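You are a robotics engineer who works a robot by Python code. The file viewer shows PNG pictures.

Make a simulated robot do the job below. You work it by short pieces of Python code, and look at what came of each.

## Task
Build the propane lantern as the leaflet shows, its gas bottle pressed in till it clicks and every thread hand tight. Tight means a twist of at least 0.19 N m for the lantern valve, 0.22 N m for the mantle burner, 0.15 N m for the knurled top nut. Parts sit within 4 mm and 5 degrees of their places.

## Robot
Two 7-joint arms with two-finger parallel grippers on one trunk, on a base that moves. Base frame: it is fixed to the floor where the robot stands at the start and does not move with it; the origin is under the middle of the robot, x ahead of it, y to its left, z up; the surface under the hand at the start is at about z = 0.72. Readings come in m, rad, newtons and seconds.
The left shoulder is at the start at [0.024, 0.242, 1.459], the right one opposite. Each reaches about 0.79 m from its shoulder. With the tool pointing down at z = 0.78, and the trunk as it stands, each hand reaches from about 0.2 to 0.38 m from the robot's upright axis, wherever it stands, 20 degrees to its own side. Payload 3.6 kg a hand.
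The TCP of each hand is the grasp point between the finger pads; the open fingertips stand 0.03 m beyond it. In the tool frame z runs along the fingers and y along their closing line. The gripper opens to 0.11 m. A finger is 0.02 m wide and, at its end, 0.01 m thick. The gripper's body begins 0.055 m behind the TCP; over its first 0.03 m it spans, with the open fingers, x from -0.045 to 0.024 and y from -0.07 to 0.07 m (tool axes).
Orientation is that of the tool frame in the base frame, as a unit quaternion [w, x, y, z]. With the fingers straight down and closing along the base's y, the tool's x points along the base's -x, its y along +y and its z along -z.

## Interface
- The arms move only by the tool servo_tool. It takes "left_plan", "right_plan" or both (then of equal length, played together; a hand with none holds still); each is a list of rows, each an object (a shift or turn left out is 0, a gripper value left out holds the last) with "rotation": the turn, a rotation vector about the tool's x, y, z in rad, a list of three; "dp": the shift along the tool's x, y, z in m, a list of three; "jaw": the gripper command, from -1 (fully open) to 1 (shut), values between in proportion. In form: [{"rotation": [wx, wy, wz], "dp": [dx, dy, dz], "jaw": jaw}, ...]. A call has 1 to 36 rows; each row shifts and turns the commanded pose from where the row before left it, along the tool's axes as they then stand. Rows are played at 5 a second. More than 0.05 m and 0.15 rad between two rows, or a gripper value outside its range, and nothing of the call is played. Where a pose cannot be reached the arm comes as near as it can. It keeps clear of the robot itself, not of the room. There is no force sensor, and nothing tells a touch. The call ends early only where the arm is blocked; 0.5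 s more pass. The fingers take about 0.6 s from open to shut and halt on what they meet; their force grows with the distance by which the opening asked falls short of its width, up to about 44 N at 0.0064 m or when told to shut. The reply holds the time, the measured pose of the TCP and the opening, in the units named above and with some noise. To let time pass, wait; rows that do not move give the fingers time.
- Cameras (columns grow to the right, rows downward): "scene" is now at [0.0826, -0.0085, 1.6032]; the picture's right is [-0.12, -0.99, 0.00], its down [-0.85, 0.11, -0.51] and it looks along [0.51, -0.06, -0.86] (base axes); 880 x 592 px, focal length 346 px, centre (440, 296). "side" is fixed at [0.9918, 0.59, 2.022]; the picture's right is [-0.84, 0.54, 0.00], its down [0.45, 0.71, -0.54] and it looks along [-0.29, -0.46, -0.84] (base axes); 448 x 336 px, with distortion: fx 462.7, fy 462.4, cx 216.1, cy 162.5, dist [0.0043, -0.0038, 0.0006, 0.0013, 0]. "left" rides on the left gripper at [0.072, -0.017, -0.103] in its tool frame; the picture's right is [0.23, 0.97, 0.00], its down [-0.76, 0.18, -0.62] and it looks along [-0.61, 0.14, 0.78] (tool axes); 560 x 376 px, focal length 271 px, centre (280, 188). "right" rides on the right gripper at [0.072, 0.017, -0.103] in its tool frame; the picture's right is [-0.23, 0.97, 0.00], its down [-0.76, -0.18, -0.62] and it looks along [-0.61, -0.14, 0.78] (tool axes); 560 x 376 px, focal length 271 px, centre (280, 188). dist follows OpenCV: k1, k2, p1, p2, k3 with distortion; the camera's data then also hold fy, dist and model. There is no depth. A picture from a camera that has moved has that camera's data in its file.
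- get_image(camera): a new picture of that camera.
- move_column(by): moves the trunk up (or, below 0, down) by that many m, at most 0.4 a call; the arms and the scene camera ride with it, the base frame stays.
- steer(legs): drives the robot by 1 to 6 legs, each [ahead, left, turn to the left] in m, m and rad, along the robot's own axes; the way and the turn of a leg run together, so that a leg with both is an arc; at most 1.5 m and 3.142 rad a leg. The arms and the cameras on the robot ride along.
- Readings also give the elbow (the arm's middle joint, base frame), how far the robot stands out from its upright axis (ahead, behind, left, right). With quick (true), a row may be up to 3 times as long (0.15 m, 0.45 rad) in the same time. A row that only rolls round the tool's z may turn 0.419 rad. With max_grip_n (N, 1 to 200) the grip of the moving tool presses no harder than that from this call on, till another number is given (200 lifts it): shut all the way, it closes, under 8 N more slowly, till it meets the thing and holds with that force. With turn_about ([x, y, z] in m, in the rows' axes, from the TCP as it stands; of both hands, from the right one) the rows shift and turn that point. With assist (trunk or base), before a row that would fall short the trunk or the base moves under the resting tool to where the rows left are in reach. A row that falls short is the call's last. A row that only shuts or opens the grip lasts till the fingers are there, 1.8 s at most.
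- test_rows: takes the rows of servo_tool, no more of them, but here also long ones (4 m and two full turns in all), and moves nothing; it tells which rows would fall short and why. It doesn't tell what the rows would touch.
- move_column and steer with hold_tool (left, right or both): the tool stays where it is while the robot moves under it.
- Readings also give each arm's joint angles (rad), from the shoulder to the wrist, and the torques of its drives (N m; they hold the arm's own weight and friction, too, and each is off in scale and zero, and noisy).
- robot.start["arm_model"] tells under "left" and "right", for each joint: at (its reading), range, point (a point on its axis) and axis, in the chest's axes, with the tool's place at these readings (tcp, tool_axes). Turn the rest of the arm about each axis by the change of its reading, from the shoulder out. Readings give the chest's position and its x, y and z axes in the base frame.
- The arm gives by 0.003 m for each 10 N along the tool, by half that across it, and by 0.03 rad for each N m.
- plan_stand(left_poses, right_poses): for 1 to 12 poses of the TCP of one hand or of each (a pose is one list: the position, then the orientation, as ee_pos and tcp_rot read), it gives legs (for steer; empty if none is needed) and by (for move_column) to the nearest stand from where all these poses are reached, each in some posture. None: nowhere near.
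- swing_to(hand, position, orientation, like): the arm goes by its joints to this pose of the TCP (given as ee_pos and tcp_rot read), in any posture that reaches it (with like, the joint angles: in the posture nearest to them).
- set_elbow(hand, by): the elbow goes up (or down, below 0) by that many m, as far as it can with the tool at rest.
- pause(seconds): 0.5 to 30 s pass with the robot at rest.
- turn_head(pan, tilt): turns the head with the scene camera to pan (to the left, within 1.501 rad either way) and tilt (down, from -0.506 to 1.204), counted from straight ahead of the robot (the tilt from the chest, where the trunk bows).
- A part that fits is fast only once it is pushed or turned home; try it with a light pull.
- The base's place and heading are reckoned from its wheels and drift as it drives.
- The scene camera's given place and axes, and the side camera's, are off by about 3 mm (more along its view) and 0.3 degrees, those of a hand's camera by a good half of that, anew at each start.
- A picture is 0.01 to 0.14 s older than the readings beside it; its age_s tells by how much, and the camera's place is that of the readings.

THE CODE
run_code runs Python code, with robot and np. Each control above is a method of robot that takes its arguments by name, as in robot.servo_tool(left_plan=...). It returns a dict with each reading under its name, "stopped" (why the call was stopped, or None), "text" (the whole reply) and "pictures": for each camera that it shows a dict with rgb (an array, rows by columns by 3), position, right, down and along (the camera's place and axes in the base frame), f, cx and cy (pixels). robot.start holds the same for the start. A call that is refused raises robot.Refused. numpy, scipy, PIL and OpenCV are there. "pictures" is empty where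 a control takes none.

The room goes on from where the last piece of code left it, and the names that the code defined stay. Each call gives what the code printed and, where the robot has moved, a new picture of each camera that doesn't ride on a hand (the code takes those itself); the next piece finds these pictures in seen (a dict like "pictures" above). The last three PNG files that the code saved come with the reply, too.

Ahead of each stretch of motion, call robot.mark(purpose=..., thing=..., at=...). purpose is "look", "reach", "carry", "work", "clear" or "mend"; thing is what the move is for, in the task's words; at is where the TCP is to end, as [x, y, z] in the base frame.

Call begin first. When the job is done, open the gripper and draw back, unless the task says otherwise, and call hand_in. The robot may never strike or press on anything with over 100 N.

Request:
begin()

```text
The code runs in /workdir/runs/start0.
time: 0.0
left_ee_pos: [0.3472, 0.0265, 0.9681]
left_tcp_rot: [0.0, 0.001, 1.0, 0.0]
left_gripper_width: 0.1101
left_joint angles: [0.489, 0.141, -1.077, 1.419, 1.08, -1.873, 1.595]
left_joint torques: [10.05, -2.86, 3.95, 5.6, 0.19, 0.08, 0.03]
left_elbow: [0.1782, 0.2585, 1.1872]
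right_ee_pos: [0.3809, -0.2838, 0.972]
right_tcp_rot: [-0.001, 0.0, 1.0, 0.0]
right_gripper_width: 0.1103
right_joint angles: [0.168, -0.12, 0.267, 1.559, 2.286, 2.068, 2.178]
right_joint torques: [10.02, -0.08, -1.36, 5.42, 0.03, -0.02, 0.05]
right_elbow: [0.1005, -0.2129, 1.1531]
trunk travel left (down, up): [-0.572, 0.191]
robot x, y, heading: [-0.0003, 0.0012, 0.001]
stands out: [0.44, 0.27, 0.333, 0.353]
chest position: [0.004, 0.0001, 1.4626]
chest axes: [[0.9999, 0.0, -0.0111], [0.0, 1.0, 0.0001], [0.0111, -0.0001, 0.9999]]
head pan, tilt: [-0.124, 1.033]
at 0 s; pictures: scene, side
```

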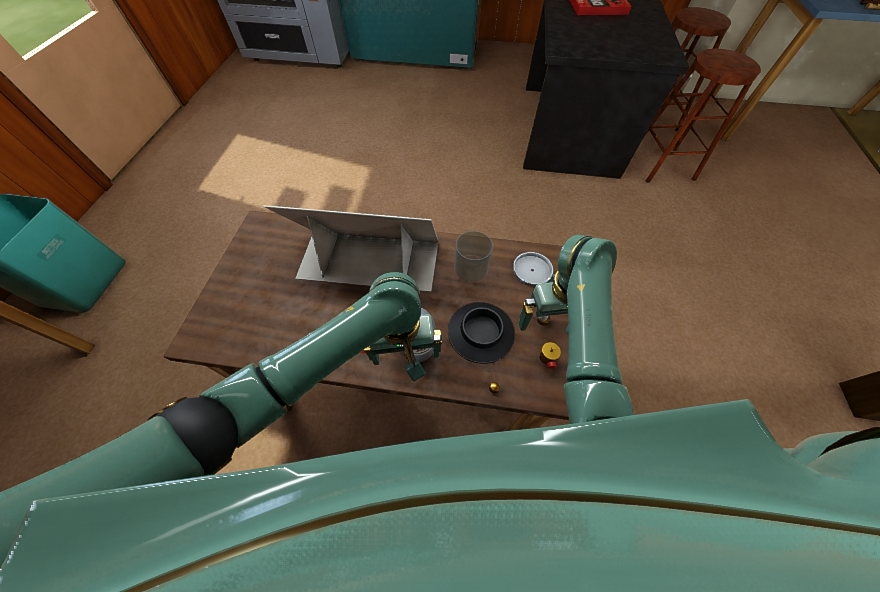

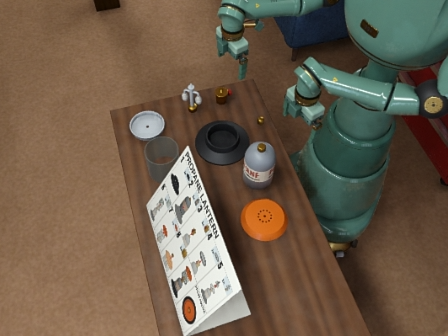

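```python
from PIL import Image
import cv2
print(robot.start.keys())
P=robot.start['pictures']
for k,v in P.items():
    print(k,{a:(b if a!='rgb' else b.shape) for a,b in v.items()})
def save(img,name,crop=None,s=1):
    im=img
    if crop is not None:
        x0,y0,x1,y1=crop; im=im[y0:y1,x0:x1]
    im=cv2.resize(np.ascontiguousarray(im),None,fx=s,fy=s,interpolation=cv2.INTER_CUBIC)
    Image.fromarray(im).save(name)
save(P['side']['rgb'],'side.png',(100,60,330,336),4)
L=robot.get_image(camera='left'); R=robot.get_image(camera='right')
print(L.keys())
save(L['pictures']['left']['rgb'],'l.png',None,2)
save(R['pictures']['right']['rgb'],'r.png',None,2)
print(robot.start['arm_model'])
```

```text
dict_keys(['stopped', 'text', 'time', 'left_ee_pos', 'left_tcp_rot', 'left_gripper_width', 'left_joint angles', 'left_joint torques', 'left_elbow', 'right_ee_pos', 'right_tcp_rot', 'right_gripper_width', 'right_joint angles', 'right_joint torques', 'right_elbow', 'trunk travel left (down, up)', 'robot x, y, heading', 'stands out', 'chest position', 'chest axes', 'head pan, tilt', 'pictures', 'arm_model'])
scene {'position': array([ 0.0826, -0.0085,  1.6032]), 'right': array([-0.1236, -0.9923,  0.    ]), 'down': array([-0.8523,  0.1062, -0.5122]), 'along': array([ 0.5083, -0.0633, -0.8588]), 'f': 346.3, 'cx': 440.0, 'cy': 296.0, 'age_s': 0.039, 'rgb': (592, 880, 3)}
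right {'position': array([ 0.308 , -0.2663,  1.0756]), 'right': array([0.2272, 0.9739, 0.0011]), 'down': array([ 0.7615, -0.1783,  0.6232]), 'along': array([ 0.607 , -0.1407, -0.7821]), 'f': 270.7, 'cx': 280.0, 'cy': 188.0, 'age_s': 0.022, 'rgb': (376, 560, 3)}
left {'position': array([0.275 , 0.009 , 1.0722]), 'right': array([-0.2276,  0.9738, -0.0013]), 'down': array([0.7617, 0.1789, 0.6228]), 'along': array([ 0.6067,  0.1407, -0.7823]), 'f': 270.7, 'cx': 280.0, 'cy': 188.0, 'age_s': 0.028, 'rgb': (376, 560, 3)}
side {'position': array([0.9918, 0.59  , 2.022 ]), 'right': array([-0.844 ,  0.5364,  0.    ]), 'down': array([ 0.4498,  0.7077, -0.5449]), 'along': array([-0.2923, -0.4599, -0.8385]), 'f': 462.7, 'cx': 216.1, 'cy': 162.5, 'fy': 462.4, 'dist': array([ 0.0043, -0.0038,  0.0006,  0.0013,  0.    ]), 'model': 'radial', 'age_s': 0.085, 'rgb': (336, 448, 3)}
dict_keys(['stopped', 'text', 'taken', 'pictures'])
{'left': {'at': [0.48852, 0.1419, -1.07652, 1.4186, 1.07966, -1.87291, 1.59506], 'range': [[-1.15192, 2.96706], [-0.40143, 2.56563], [-2.56563, 2.56563], [0.03491, 2.51327], [-2.86234, 2.86234], [-2.86234, 2.86234], [-3.00197, 3.00197]], 'point': [[0.0196, 0.1738, -0.0038], [0.0196, 0.2418, -0.0038], [0.0631, 0.255, -0.0856], [0.1785, 0.2605, -0.2732], [0.2398, 0.191, -0.3008], [0.346, 0.0265, -0.3049], [0.3466, 0.0265, -0.3599]], 'axis': [[0.0, -1.0, 0.0001], [0.8829, 0.0, 0.4696], [-0.4648, -0.1414, 0.874], [-0.7457, -0.4697, -0.4726], [-0.5423, 0.8399, 0.0209], [-0.8713, 0.0207, 0.4902], [-0.0114, -0.0001, 0.9999]], 'slides': [False, False, False, False, False, False, False], 'tcp': [0.3482, 0.0265, -0.4949], 'tool_axes': [[-0.9999, -0.0003, -0.0114], [-0.0003, 1.0, 0.0001], [0.0114, 0.0001, -0.9999]]}, 'right': {'at': [0.16685, -0.12025, 0.26634, 1.55928, 2.28638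, 2.06752, 2.17835], 'range': [[-1.15192, 2.96706], [-0.40143, 2.56563], [-2.56563, 2.56563], [0.03491, 2.51327], [-2.86234, 2.86234], [-2.86234, 2.86234], [-3.00197, 3.00197]], 'point': [[0.0196, -0.1736, -0.0037], [0.0196, -0.2416, -0.0037], [0.0351, -0.2304, -0.0954], [0.099, -0.2118, -0.3054], [0.1919, -0.2322, -0.3231], [0.3795, -0.2831, -0.2999], [0.3802, -0.2831, -0.3549]], 'axis': [[0.0, -1.0, 0.0001], [-0.9861, 0.0, -0.1664], [0.1652, 0.12, -0.9789], [-0.2402, -0.9578, -0.1579], [0.9584, -0.2599, 0.1181], [0.7166, 0.4946, -0.4918], [0.0115, 0.0003, -0.9999]], 'slides': [False, False, False, False, False, False, False], 'tcp': [0.3817, -0.283, -0.4899], 'tool_axes': [[-0.9999, -0.0001, -0.0115], [-0.0001, 1.0, 0.0003], [0.0115, 0.0003, -0.9999]]}}
at 0 s; pictures: side.png, l.png, r.png
```

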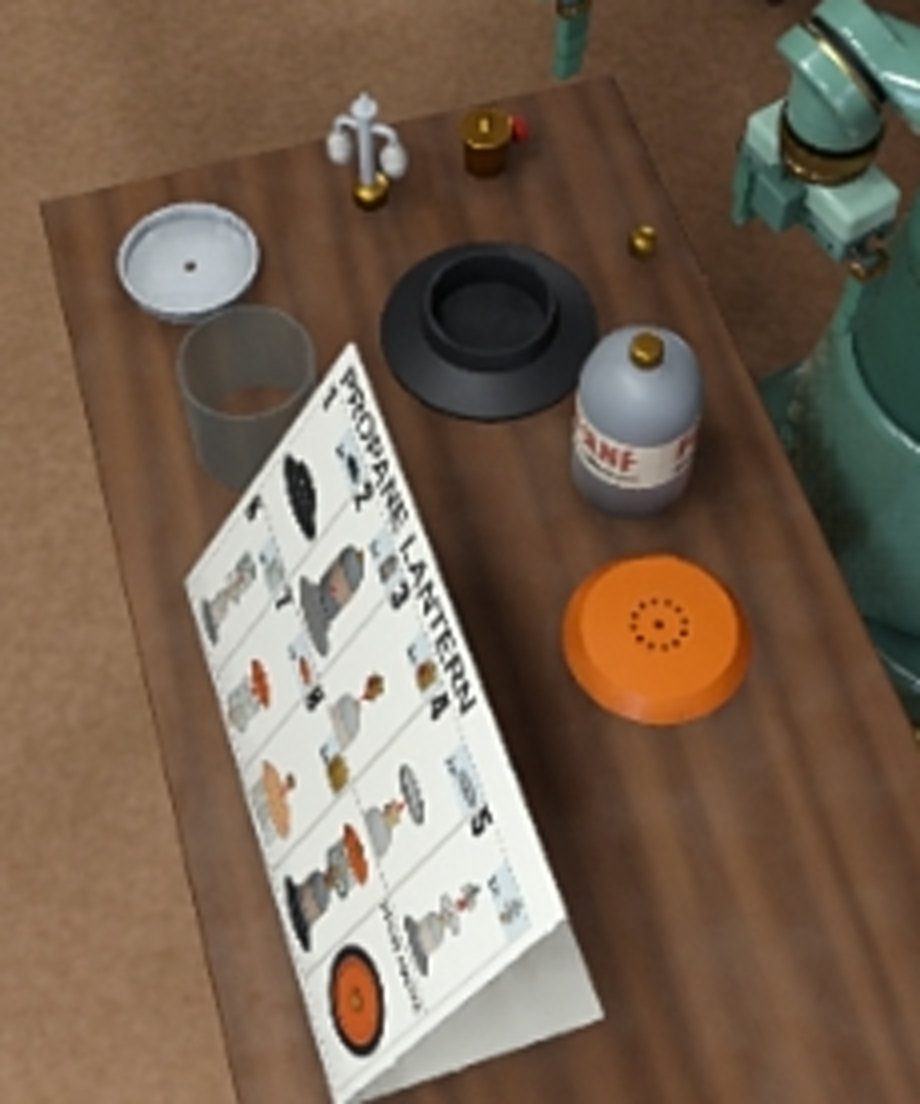

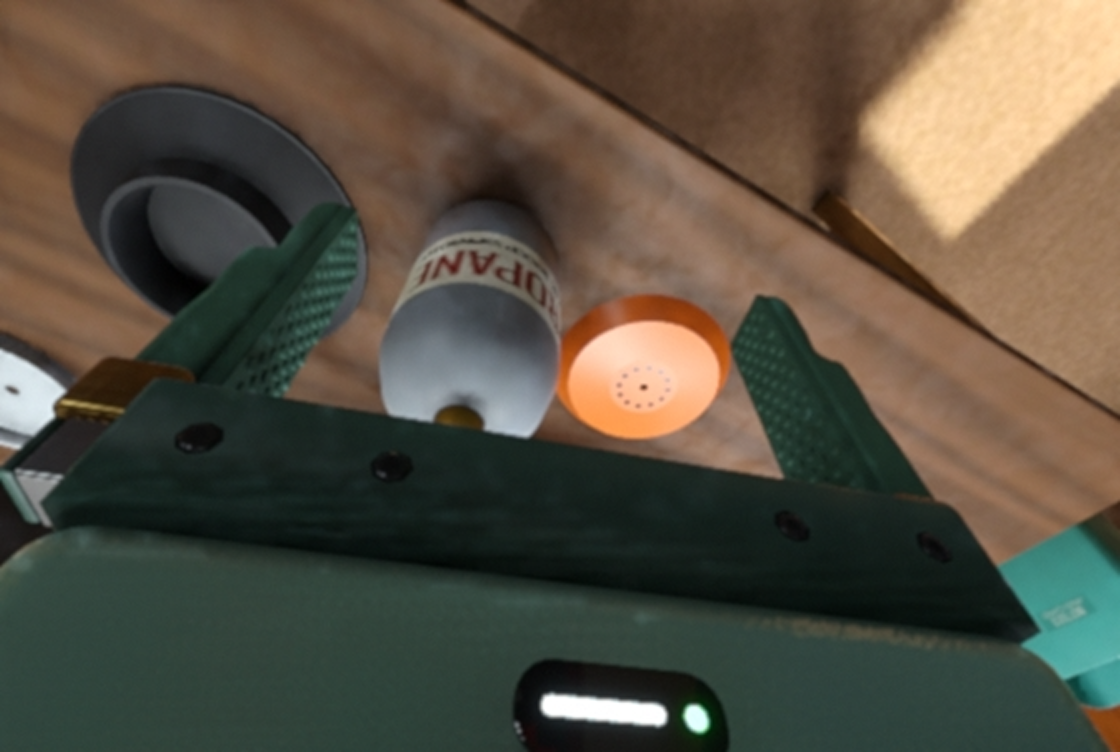

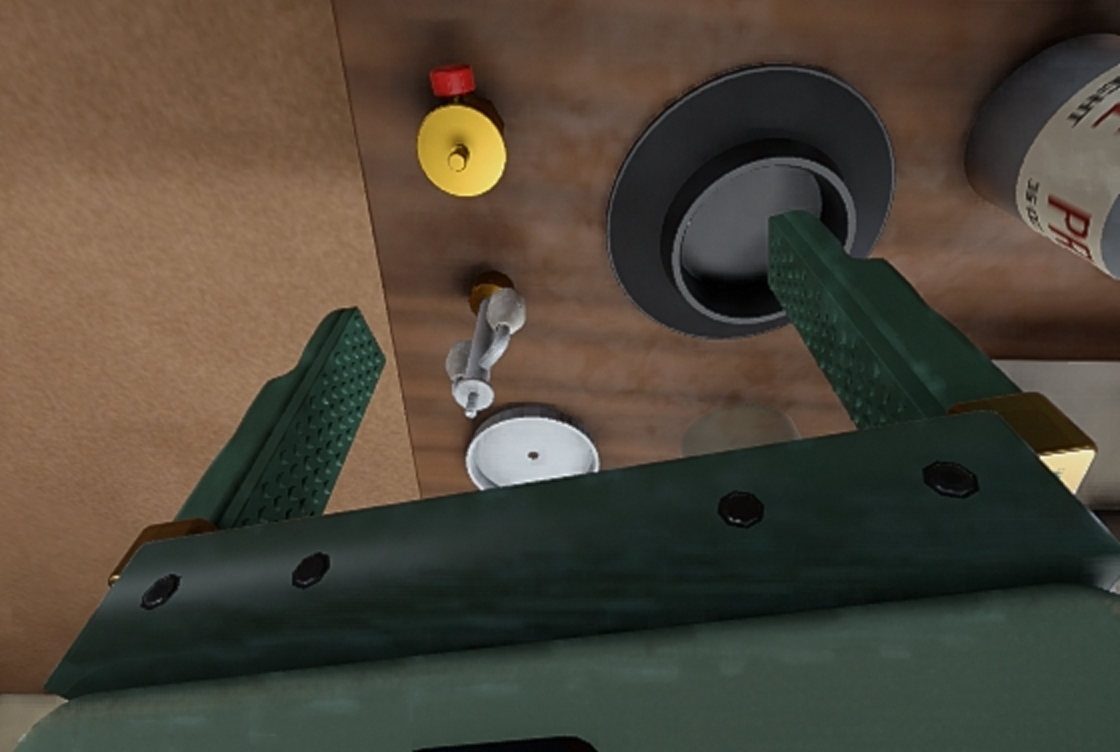

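```python
def avg(cam,n=10):
    ims=[]
    for i in range(n):
        p=robot.get_image(camera=cam)['pictures'][cam]
        ims.append(p['rgb'].astype(np.float32))
    p=dict(p); p['rgb']=np.clip(np.mean(ims,0),0,255).astype(np.uint8); p['f32']=np.mean(ims,0); p['sd']=np.std(ims,0).mean()
    return p
S0=avg('side',16); print(S0['sd'])
C0=avg('scene',8); print(C0['sd'])
# leaflet corners in side pic
src=np.float32([[100+353/4,60+343/4],[100+565/4,60+915/4],[100+337/4,60+1106/4],[100+185/4,60+581/4]])-0.375
dst=np.float32([[20,20],[1420,20],[1420,820],[20,820]])
H=cv2.getPerspectiveTransform(src,dst)
w=cv2.warpPerspective(S0['f32'],H,(1440,840),flags=cv2.INTER_LANCZOS4)
Image.fromarray(np.clip(w,0,255).astype(np.uint8)).save('leaf.png')
save(C0['rgb'],'scene.png',(380,200,640,430),5)
```

```text
0.76167446
0.6895579
at 0 s; pictures: leaf.png, scene.png
```

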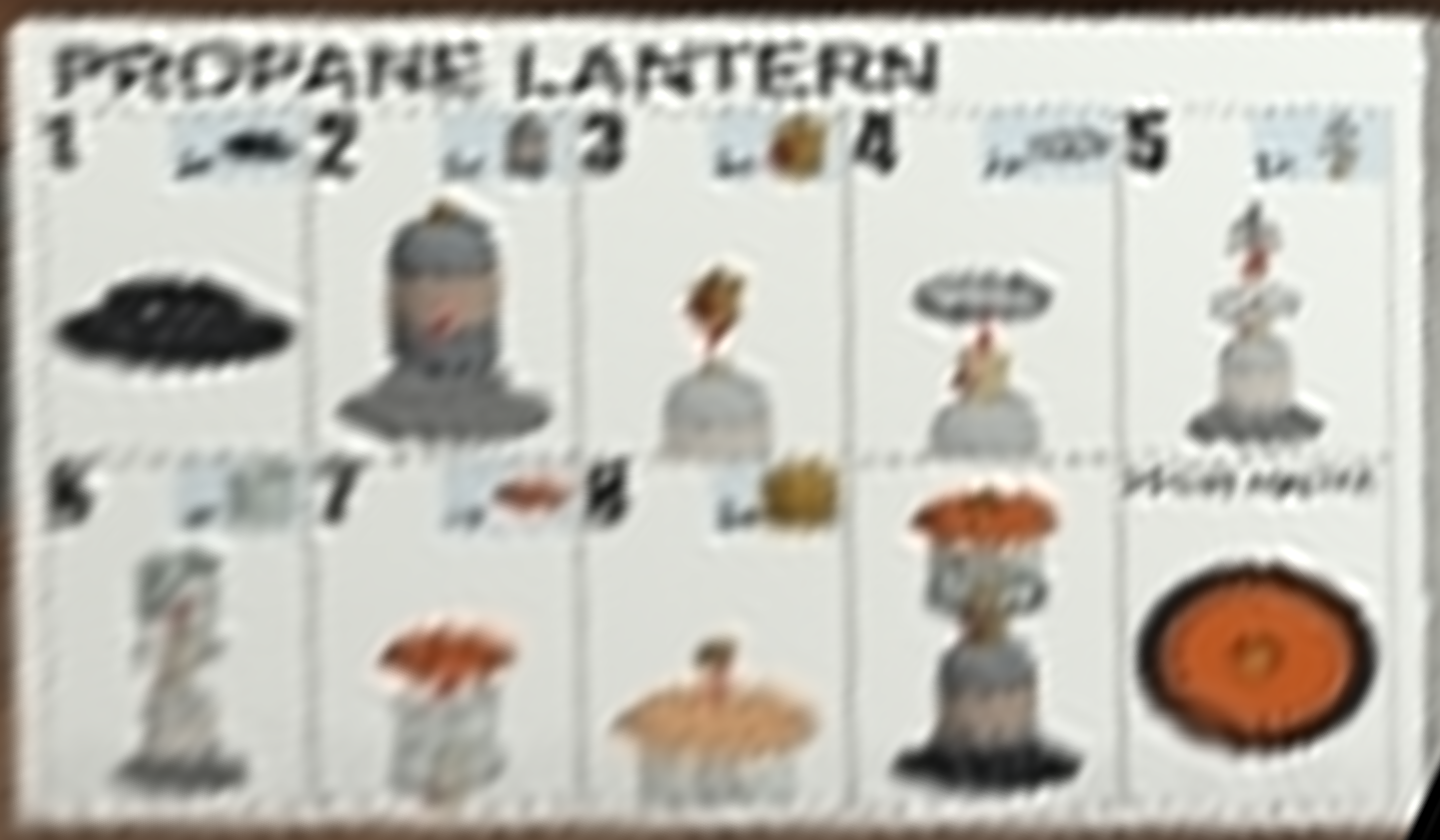

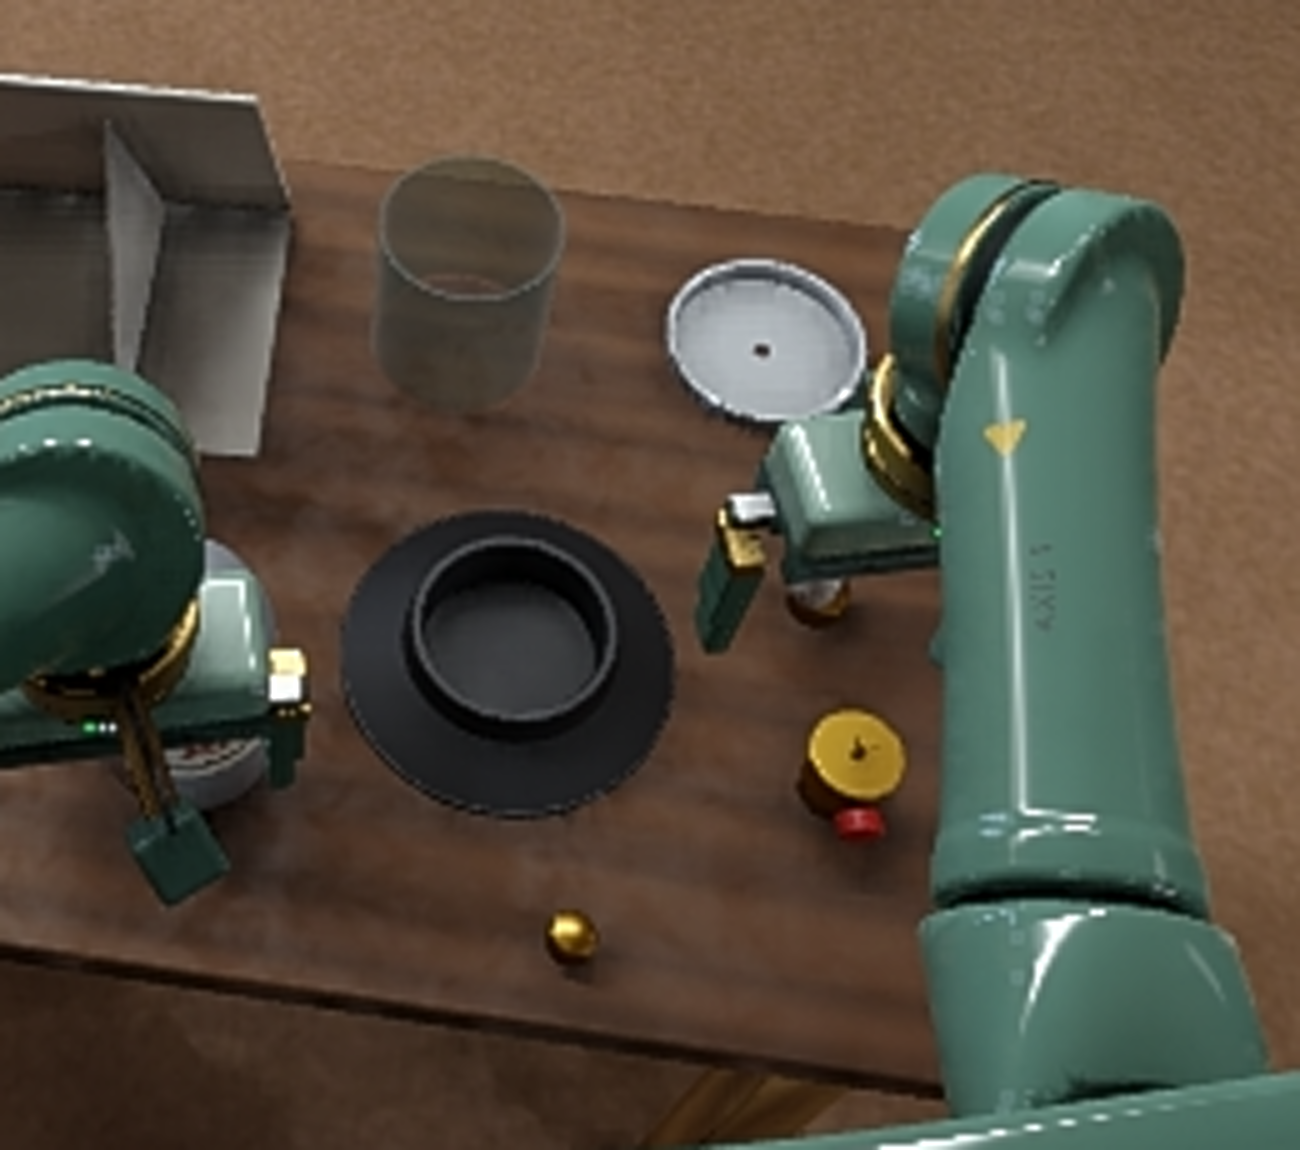

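```python
L0=avg('left',8); R0=avg('right',8)
def proj(c,X):
    X=np.atleast_2d(np.array(X,float))-c['position']
    x=X@c['right']/(X@c['along']); y=X@c['down']/(X@c['along'])
    if 'dist' in c:
        k1,k2,p1,p2,k3=c['dist']; r2=x*x+y*y; rad=1+k1*r2+k2*r2*r2+k3*r2**3
        x,y=x*rad+2*p1*x*y+p2*(r2+2*x*x), y*rad+p1*(r2+2*y*y)+2*p2*x*y
    return np.stack([c['cx']+c['f']*x,c['cy']+c.get('fy',c['f'])*y],1)
def ray(c,u,v):
    x=(u-c['cx'])/c['f']; y=(v-c['cy'])/c.get('fy',c['f'])
    if 'dist' in c:
        k1,k2,p1,p2,k3=c['dist']; x0,y0=x,y
        for i in range(5):
            r2=x*x+y*y; rad=1+k1*r2+k2*r2*r2
            x=(x0-(2*p1*x*y+p2*(r2+2*x*x)))/rad; y=(y0-(p1*(r2+2*y*y)+2*p2*x*y))/rad
    d=c['along']+x*c['right']+y*c['down']; return d/np.linalg.norm(d)
def onz(c,u,v,z):
    d=ray(c,u,v); return c['position']+d*(z-c['position'][2])/d[2]
def tri(*obs):
    A=np.zeros((3,3)); b=np.zeros(3)
    for c,u,v in obs:
        d=ray(c,u,v); M=np.eye(3)-np.outer(d,d); A+=M; b+=M@c['position']
    X=np.linalg.solve(A,b)
    return X,[np.round(proj(c,X)[0]-[u,v],2) for c,u,v in obs]
def zoom(c,name,crop,s,circles=(),pts=(),gain=1.0,gamma=1.0,grid=10):
    x0,y0,x1,y1=crop
    src=c.get('f32',c['rgb']).astype(np.float32)
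    im=src[y0:y1,x0:x1]
    im=255*np.clip(im*gain/255,0,1)**gamma
    im=np.clip(cv2.resize(np.ascontiguousarray(im),None,fx=s,fy=s,interpolation=cv2.INTER_CUBIC),0,255).astype(np.uint8)
    if grid:
        for x in range((x0//grid+1)*grid,x1,grid):
            cv2.line(im,(int((x-x0)*s),0),(int((x-x0)*s),8),(255,255,0),1); cv2.putText(im,str(x),(int((x-x0)*s)-12,20),0,0.38,(255,255,0),1)
        for y in range((y0//grid+1)*grid,y1,grid):
            cv2.line(im,(0,int((y-y0)*s)),(8,int((y-y0)*s)),(255,255,0),1); cv2.putText(im,str(y),(10,int((y-y0)*s)+4),0,0.38,(255,255,0),1)
    for cc in circles:
        x,y,z,r=cc[:4]; t=np.linspace(0,2*np.pi,48,endpoint=False)
        uv=proj(c,np.stack([x+r*np.cos(t),y+r*np.sin(t),z+0*t],1))
        for u,v in uv: cv2.circle(im,(int(round((u-x0)*s-.5)),int(round((v-y0)*s-.5))),1,(0,255,0),-1)
    for X in pts:
        u,v=proj(c,X)[0]; cv2.drawMarker(im,(int(round((u-x0)*s-.5)),int(round((v-y0)*s-.5))),(255,0,255),cv2.MARKER_CROSS,10,1)
    if name: Image.fromarray(im).save(name)
    return im
zoom(R0,'a.png',(190,20,320,260),5,gamma=0.8)
zoom(S0,'b.png',(120,75,300,245),7,gamma=0.8)
zoom(L0,'c.png',(180,90,380,230),6,gamma=0.8)
```

```text
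at 0 s; pictures: a.png, b.png, c.png
```

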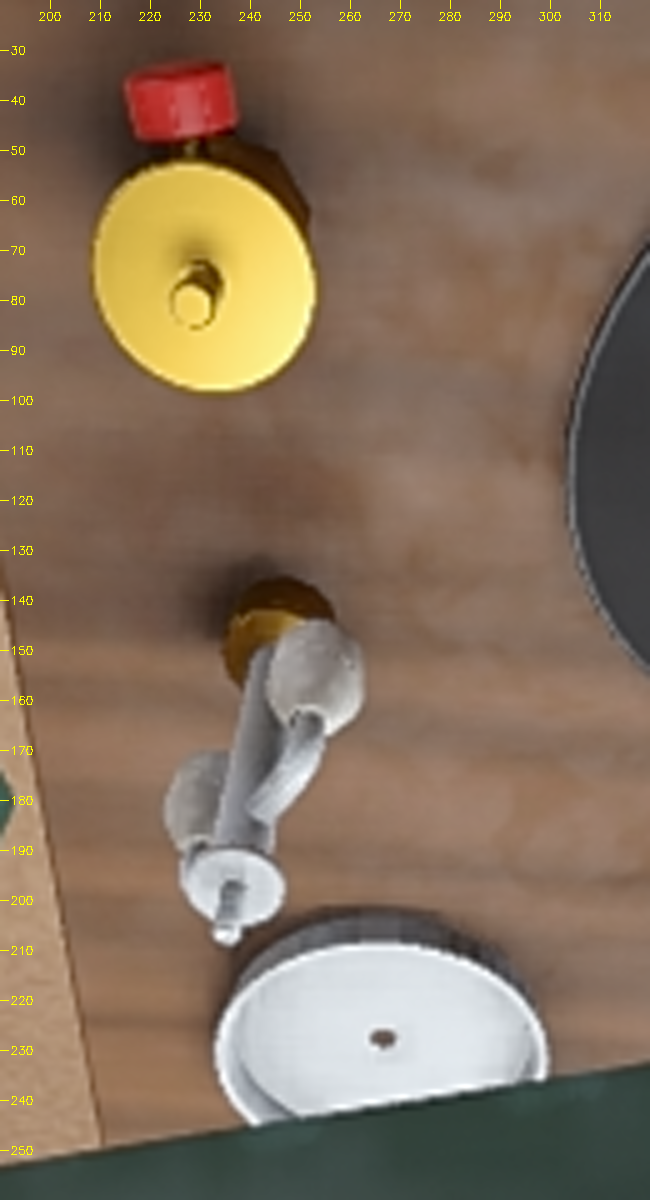

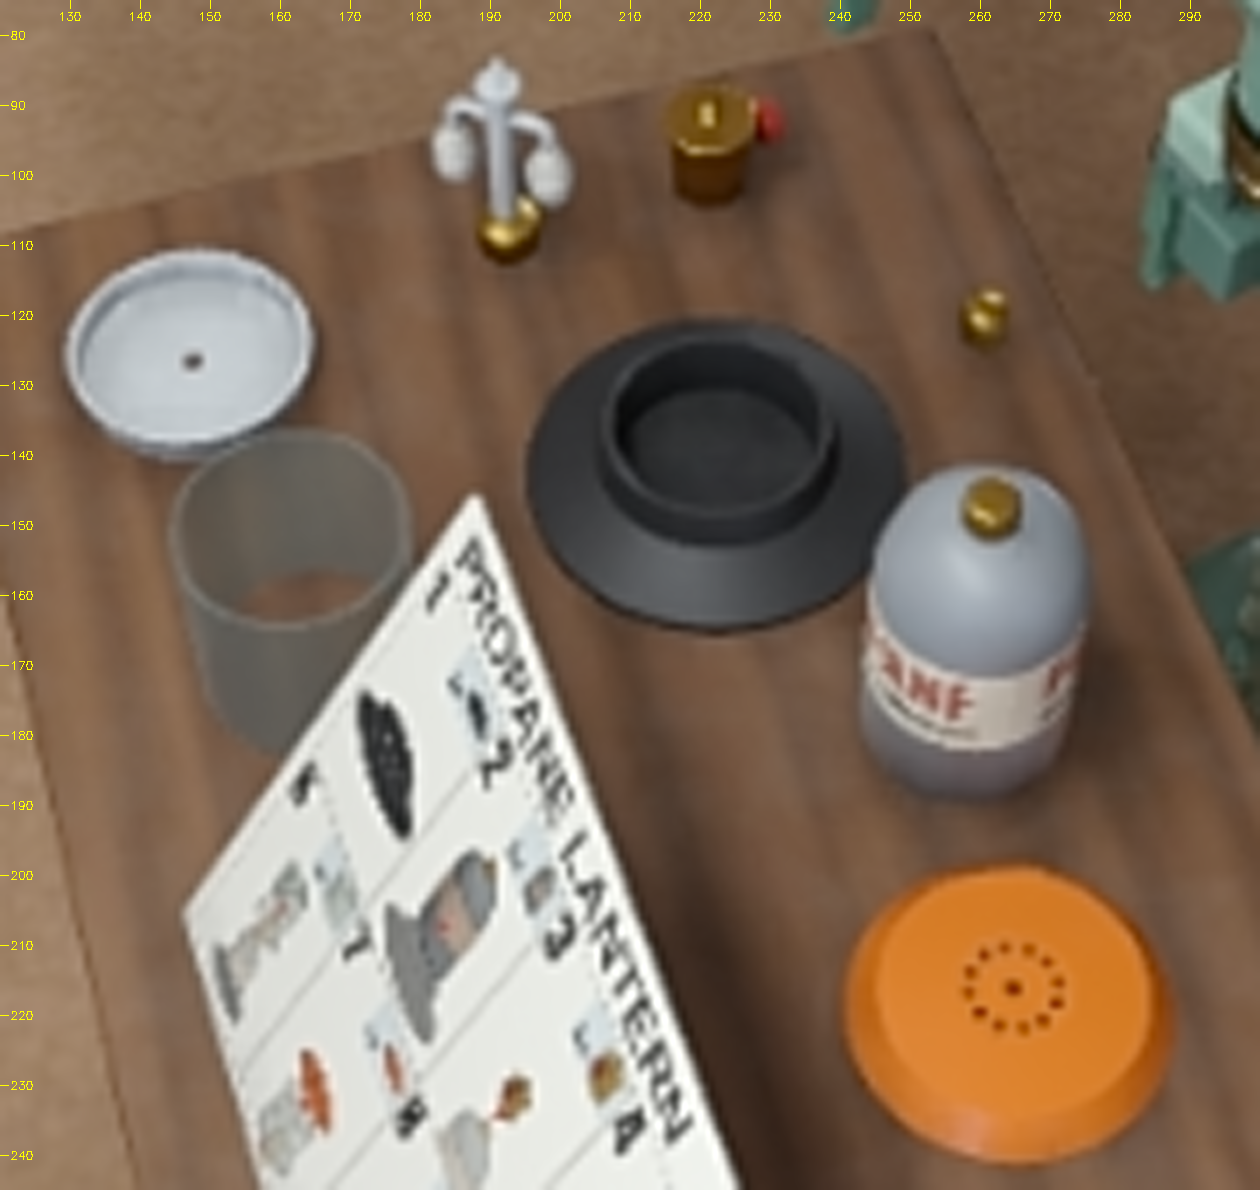

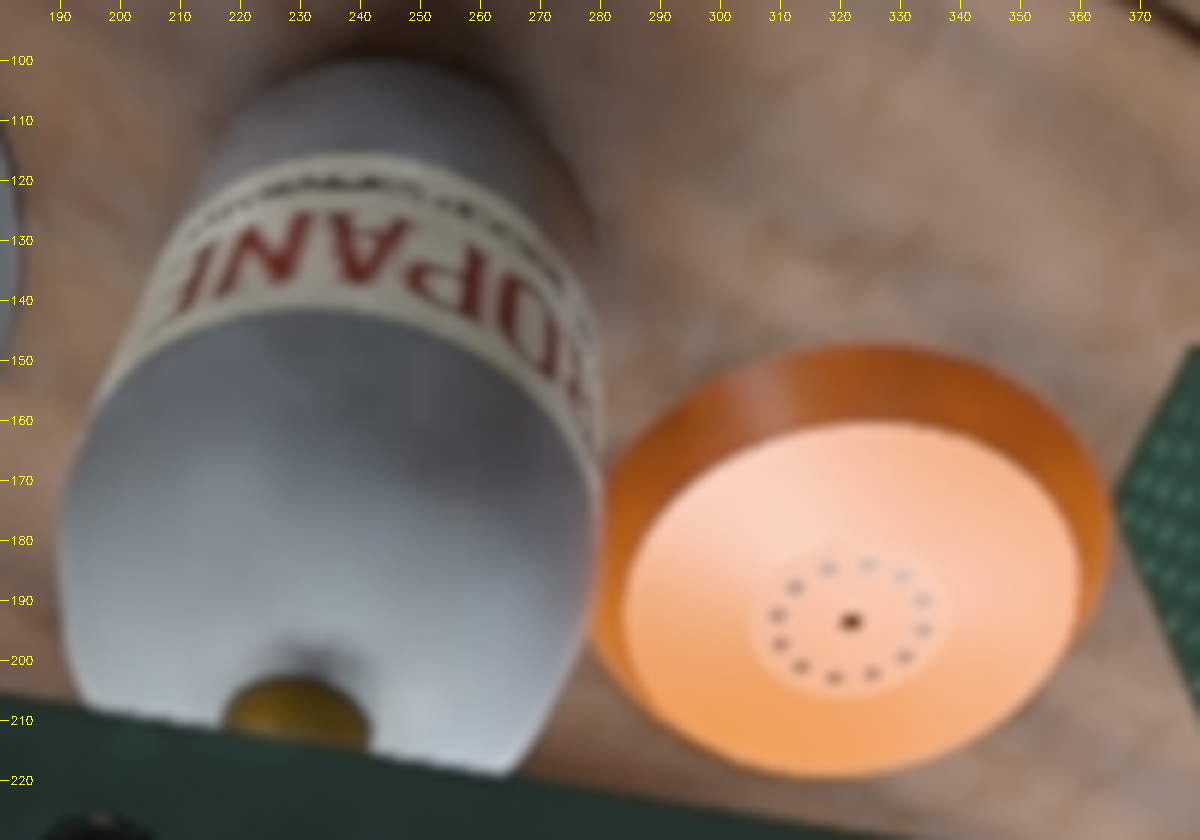

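```python
np.set_printoptions(precision=4,suppress=True,linewidth=150)
print('tray hole',tri((R0,266.6,227.6),(S0,147.6,126.5),(C0,532.4,270)))
print('tray hole',tri((R0,266.6,227.6),(S0,147.6,126.5)))
print('valve stud',tri((R0,228.4,81.2),(S0,221.2,90.3),(C0,551.8,349)))
print('valve disc',tri((R0,230.8,75.3),(S0,221.5,92),(C0,551.3,351)))
print('burner top',tri((R0,235.3,207),(S0,190.8,84)))
print('burner disc',tri((R0,236.6,197.3),(S0,191,87.2)))
print('cap hole',tri((L0,321.8,193.6),(S0,264.8,216.1)))
print('nut',tri((S0,260.7,120.5),(C0,494.4,387.2)))
print('foot rim',tri((S0,222.4,135.9),(C0,483,325.6),(R0,382,120)))
print('glass top',tri((S0,161.5,150.3),(C0,474.2,245.3)))
print('bottle top',tri((S0,261.8,147),(L0,229,213)))
zoom(R0,'a.png',(290,20,560,200),5,gamma=0.7)
zoom(L0,'c.png',(0,30,200,230),5,gamma=0.7)
zoom(C0,'b.png',(440,220,580,400),7,gamma=0.7)
```

```text
tray hole (array([ 0.6621, -0.3727,  0.7276]), [array([ 0.73, -0.92]), array([0.72, 0.66]), array([ 1.4 , -1.23])])
tray hole (array([ 0.6631, -0.3747,  0.7291]), [array([-0.25,  0.23]), array([0.13, 0.12])])
valve stud (array([ 0.3809, -0.3358,  0.7829]), [array([ 2.4, -2.7]), array([0.26, 0.52]), array([ 1.91, -1.22])])
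valve disc (array([ 0.379 , -0.3354,  0.773 ]), [array([ 1.03, -1.52]), array([0.43, 0.54]), array([ 1.39, -1.02])])
burner top (array([ 0.4897, -0.3582,  0.8606]), [array([-0.35,  0.29]), array([0.1 , 0.09])])
burner disc (array([ 0.4896, -0.3587,  0.8444]), [array([-0.24,  0.2 ]), array([0.08, 0.06])])
cap hole (array([0.5255, 0.1345, 0.7441]), [array([-0.12,  0.06]), array([0.06, 0.01])])
nut (array([ 0.315, -0.178,  0.735]), [array([0.63, 0.39]), array([ 0.82, -0.66])])
foot rim (array([ 0.4759, -0.1764,  0.7621]), [array([0.91, 0.55]), array([ 0.79, -0.74]), array([-0.52,  0.4 ])])
glass top (array([ 0.6957, -0.1865,  0.8333]), [array([1.1 , 0.98]), array([ 1.28, -1.06])])
bottle top (array([0.454 , 0.0003, 0.8937]), [array([0.63, 0.55]), array([-2.72,  0.82])])
at 0 s; pictures: a.png, c.png, b.png
```

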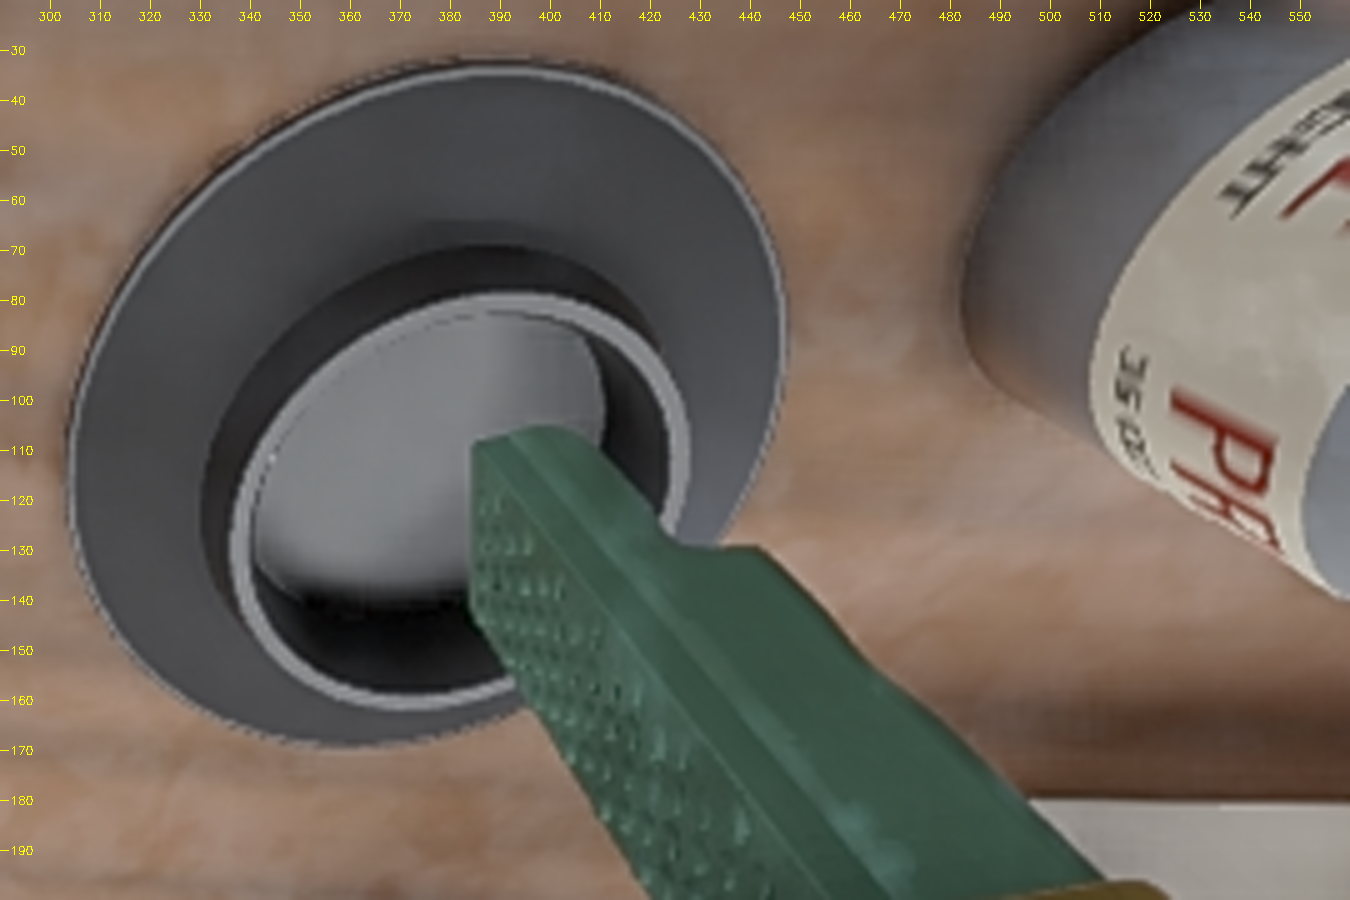

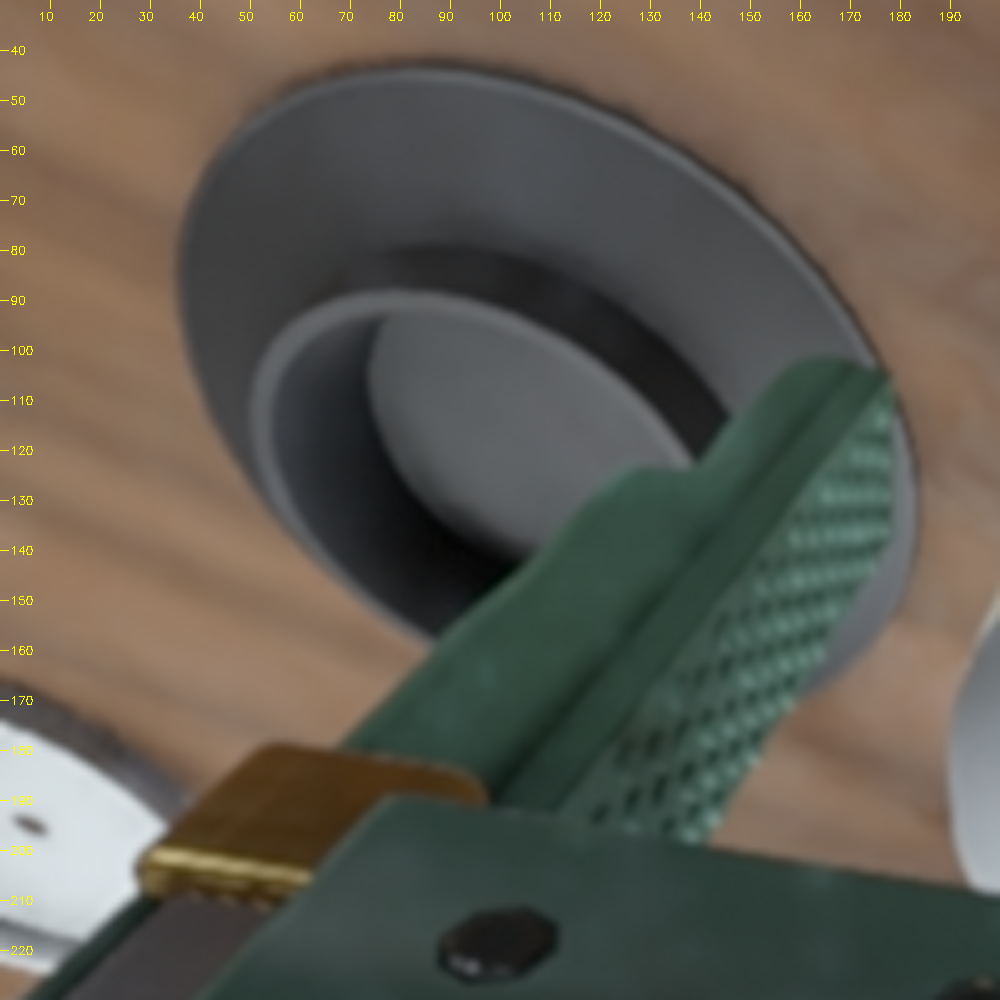

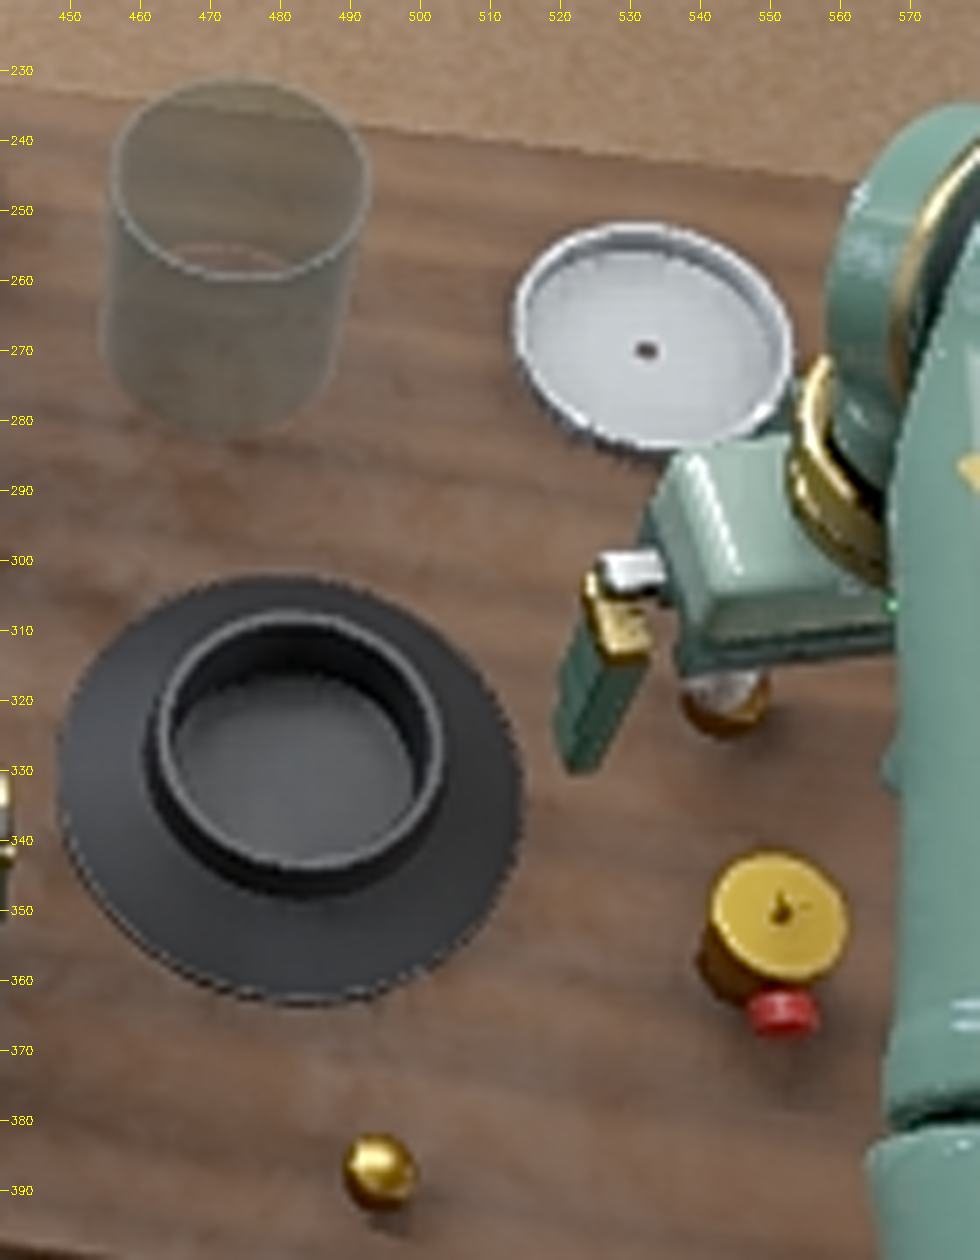

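```python
from scipy.optimize import least_squares
from scipy.spatial.transform import Rotation as Rot
from scipy.ndimage import map_coordinates, gaussian_filter
ps=[robot.get_image(camera='right') for i in range(6)]
for p in ps: print(p['pictures']['right']['position'],p['pictures']['right']['along'])
print(ps[0]['text'], ps[0]['taken'])
circ=[(0.4759,-0.1764,0.7621,0.051),(0.4759,-0.1764,0.724,0.089),(0.663,-0.3747,0.742,0.057),(0.6957,-0.1865,0.8333,0.05),(0.379,-0.3354,0.773,0.025),
(0.5255,0.1345,0.744,0.054),(0.5255,0.1345,0.722,0.069),(0.454,0,0.72,0.045),(0.454,0,0.81,0.045)]
zoom(S0,'b.png',(120,75,300,245),7,circ,gamma=0.8)
zoom(L0,'c.png',(20,30,380,230),4,circ,gamma=0.8)
zoom(R0,'a.png',(190,10,560,260),4,circ,gamma=0.8)
```

```text
[ 0.308  -0.2663  1.0756] [ 0.607  -0.1407 -0.7821]
[ 0.308  -0.2663  1.0756] [ 0.607  -0.1407 -0.7821]
[ 0.308  -0.2663  1.0756] [ 0.607  -0.1407 -0.7821]
[ 0.308  -0.2663  1.0756] [ 0.607  -0.1407 -0.7821]
[ 0.308  -0.2663  1.0756] [ 0.607  -0.1407 -0.7821]
[ 0.308  -0.2663  1.0756] [ 0.607  -0.1407 -0.7821]
taken
at 0 s; pictures: b.png, c.png, a.png
```

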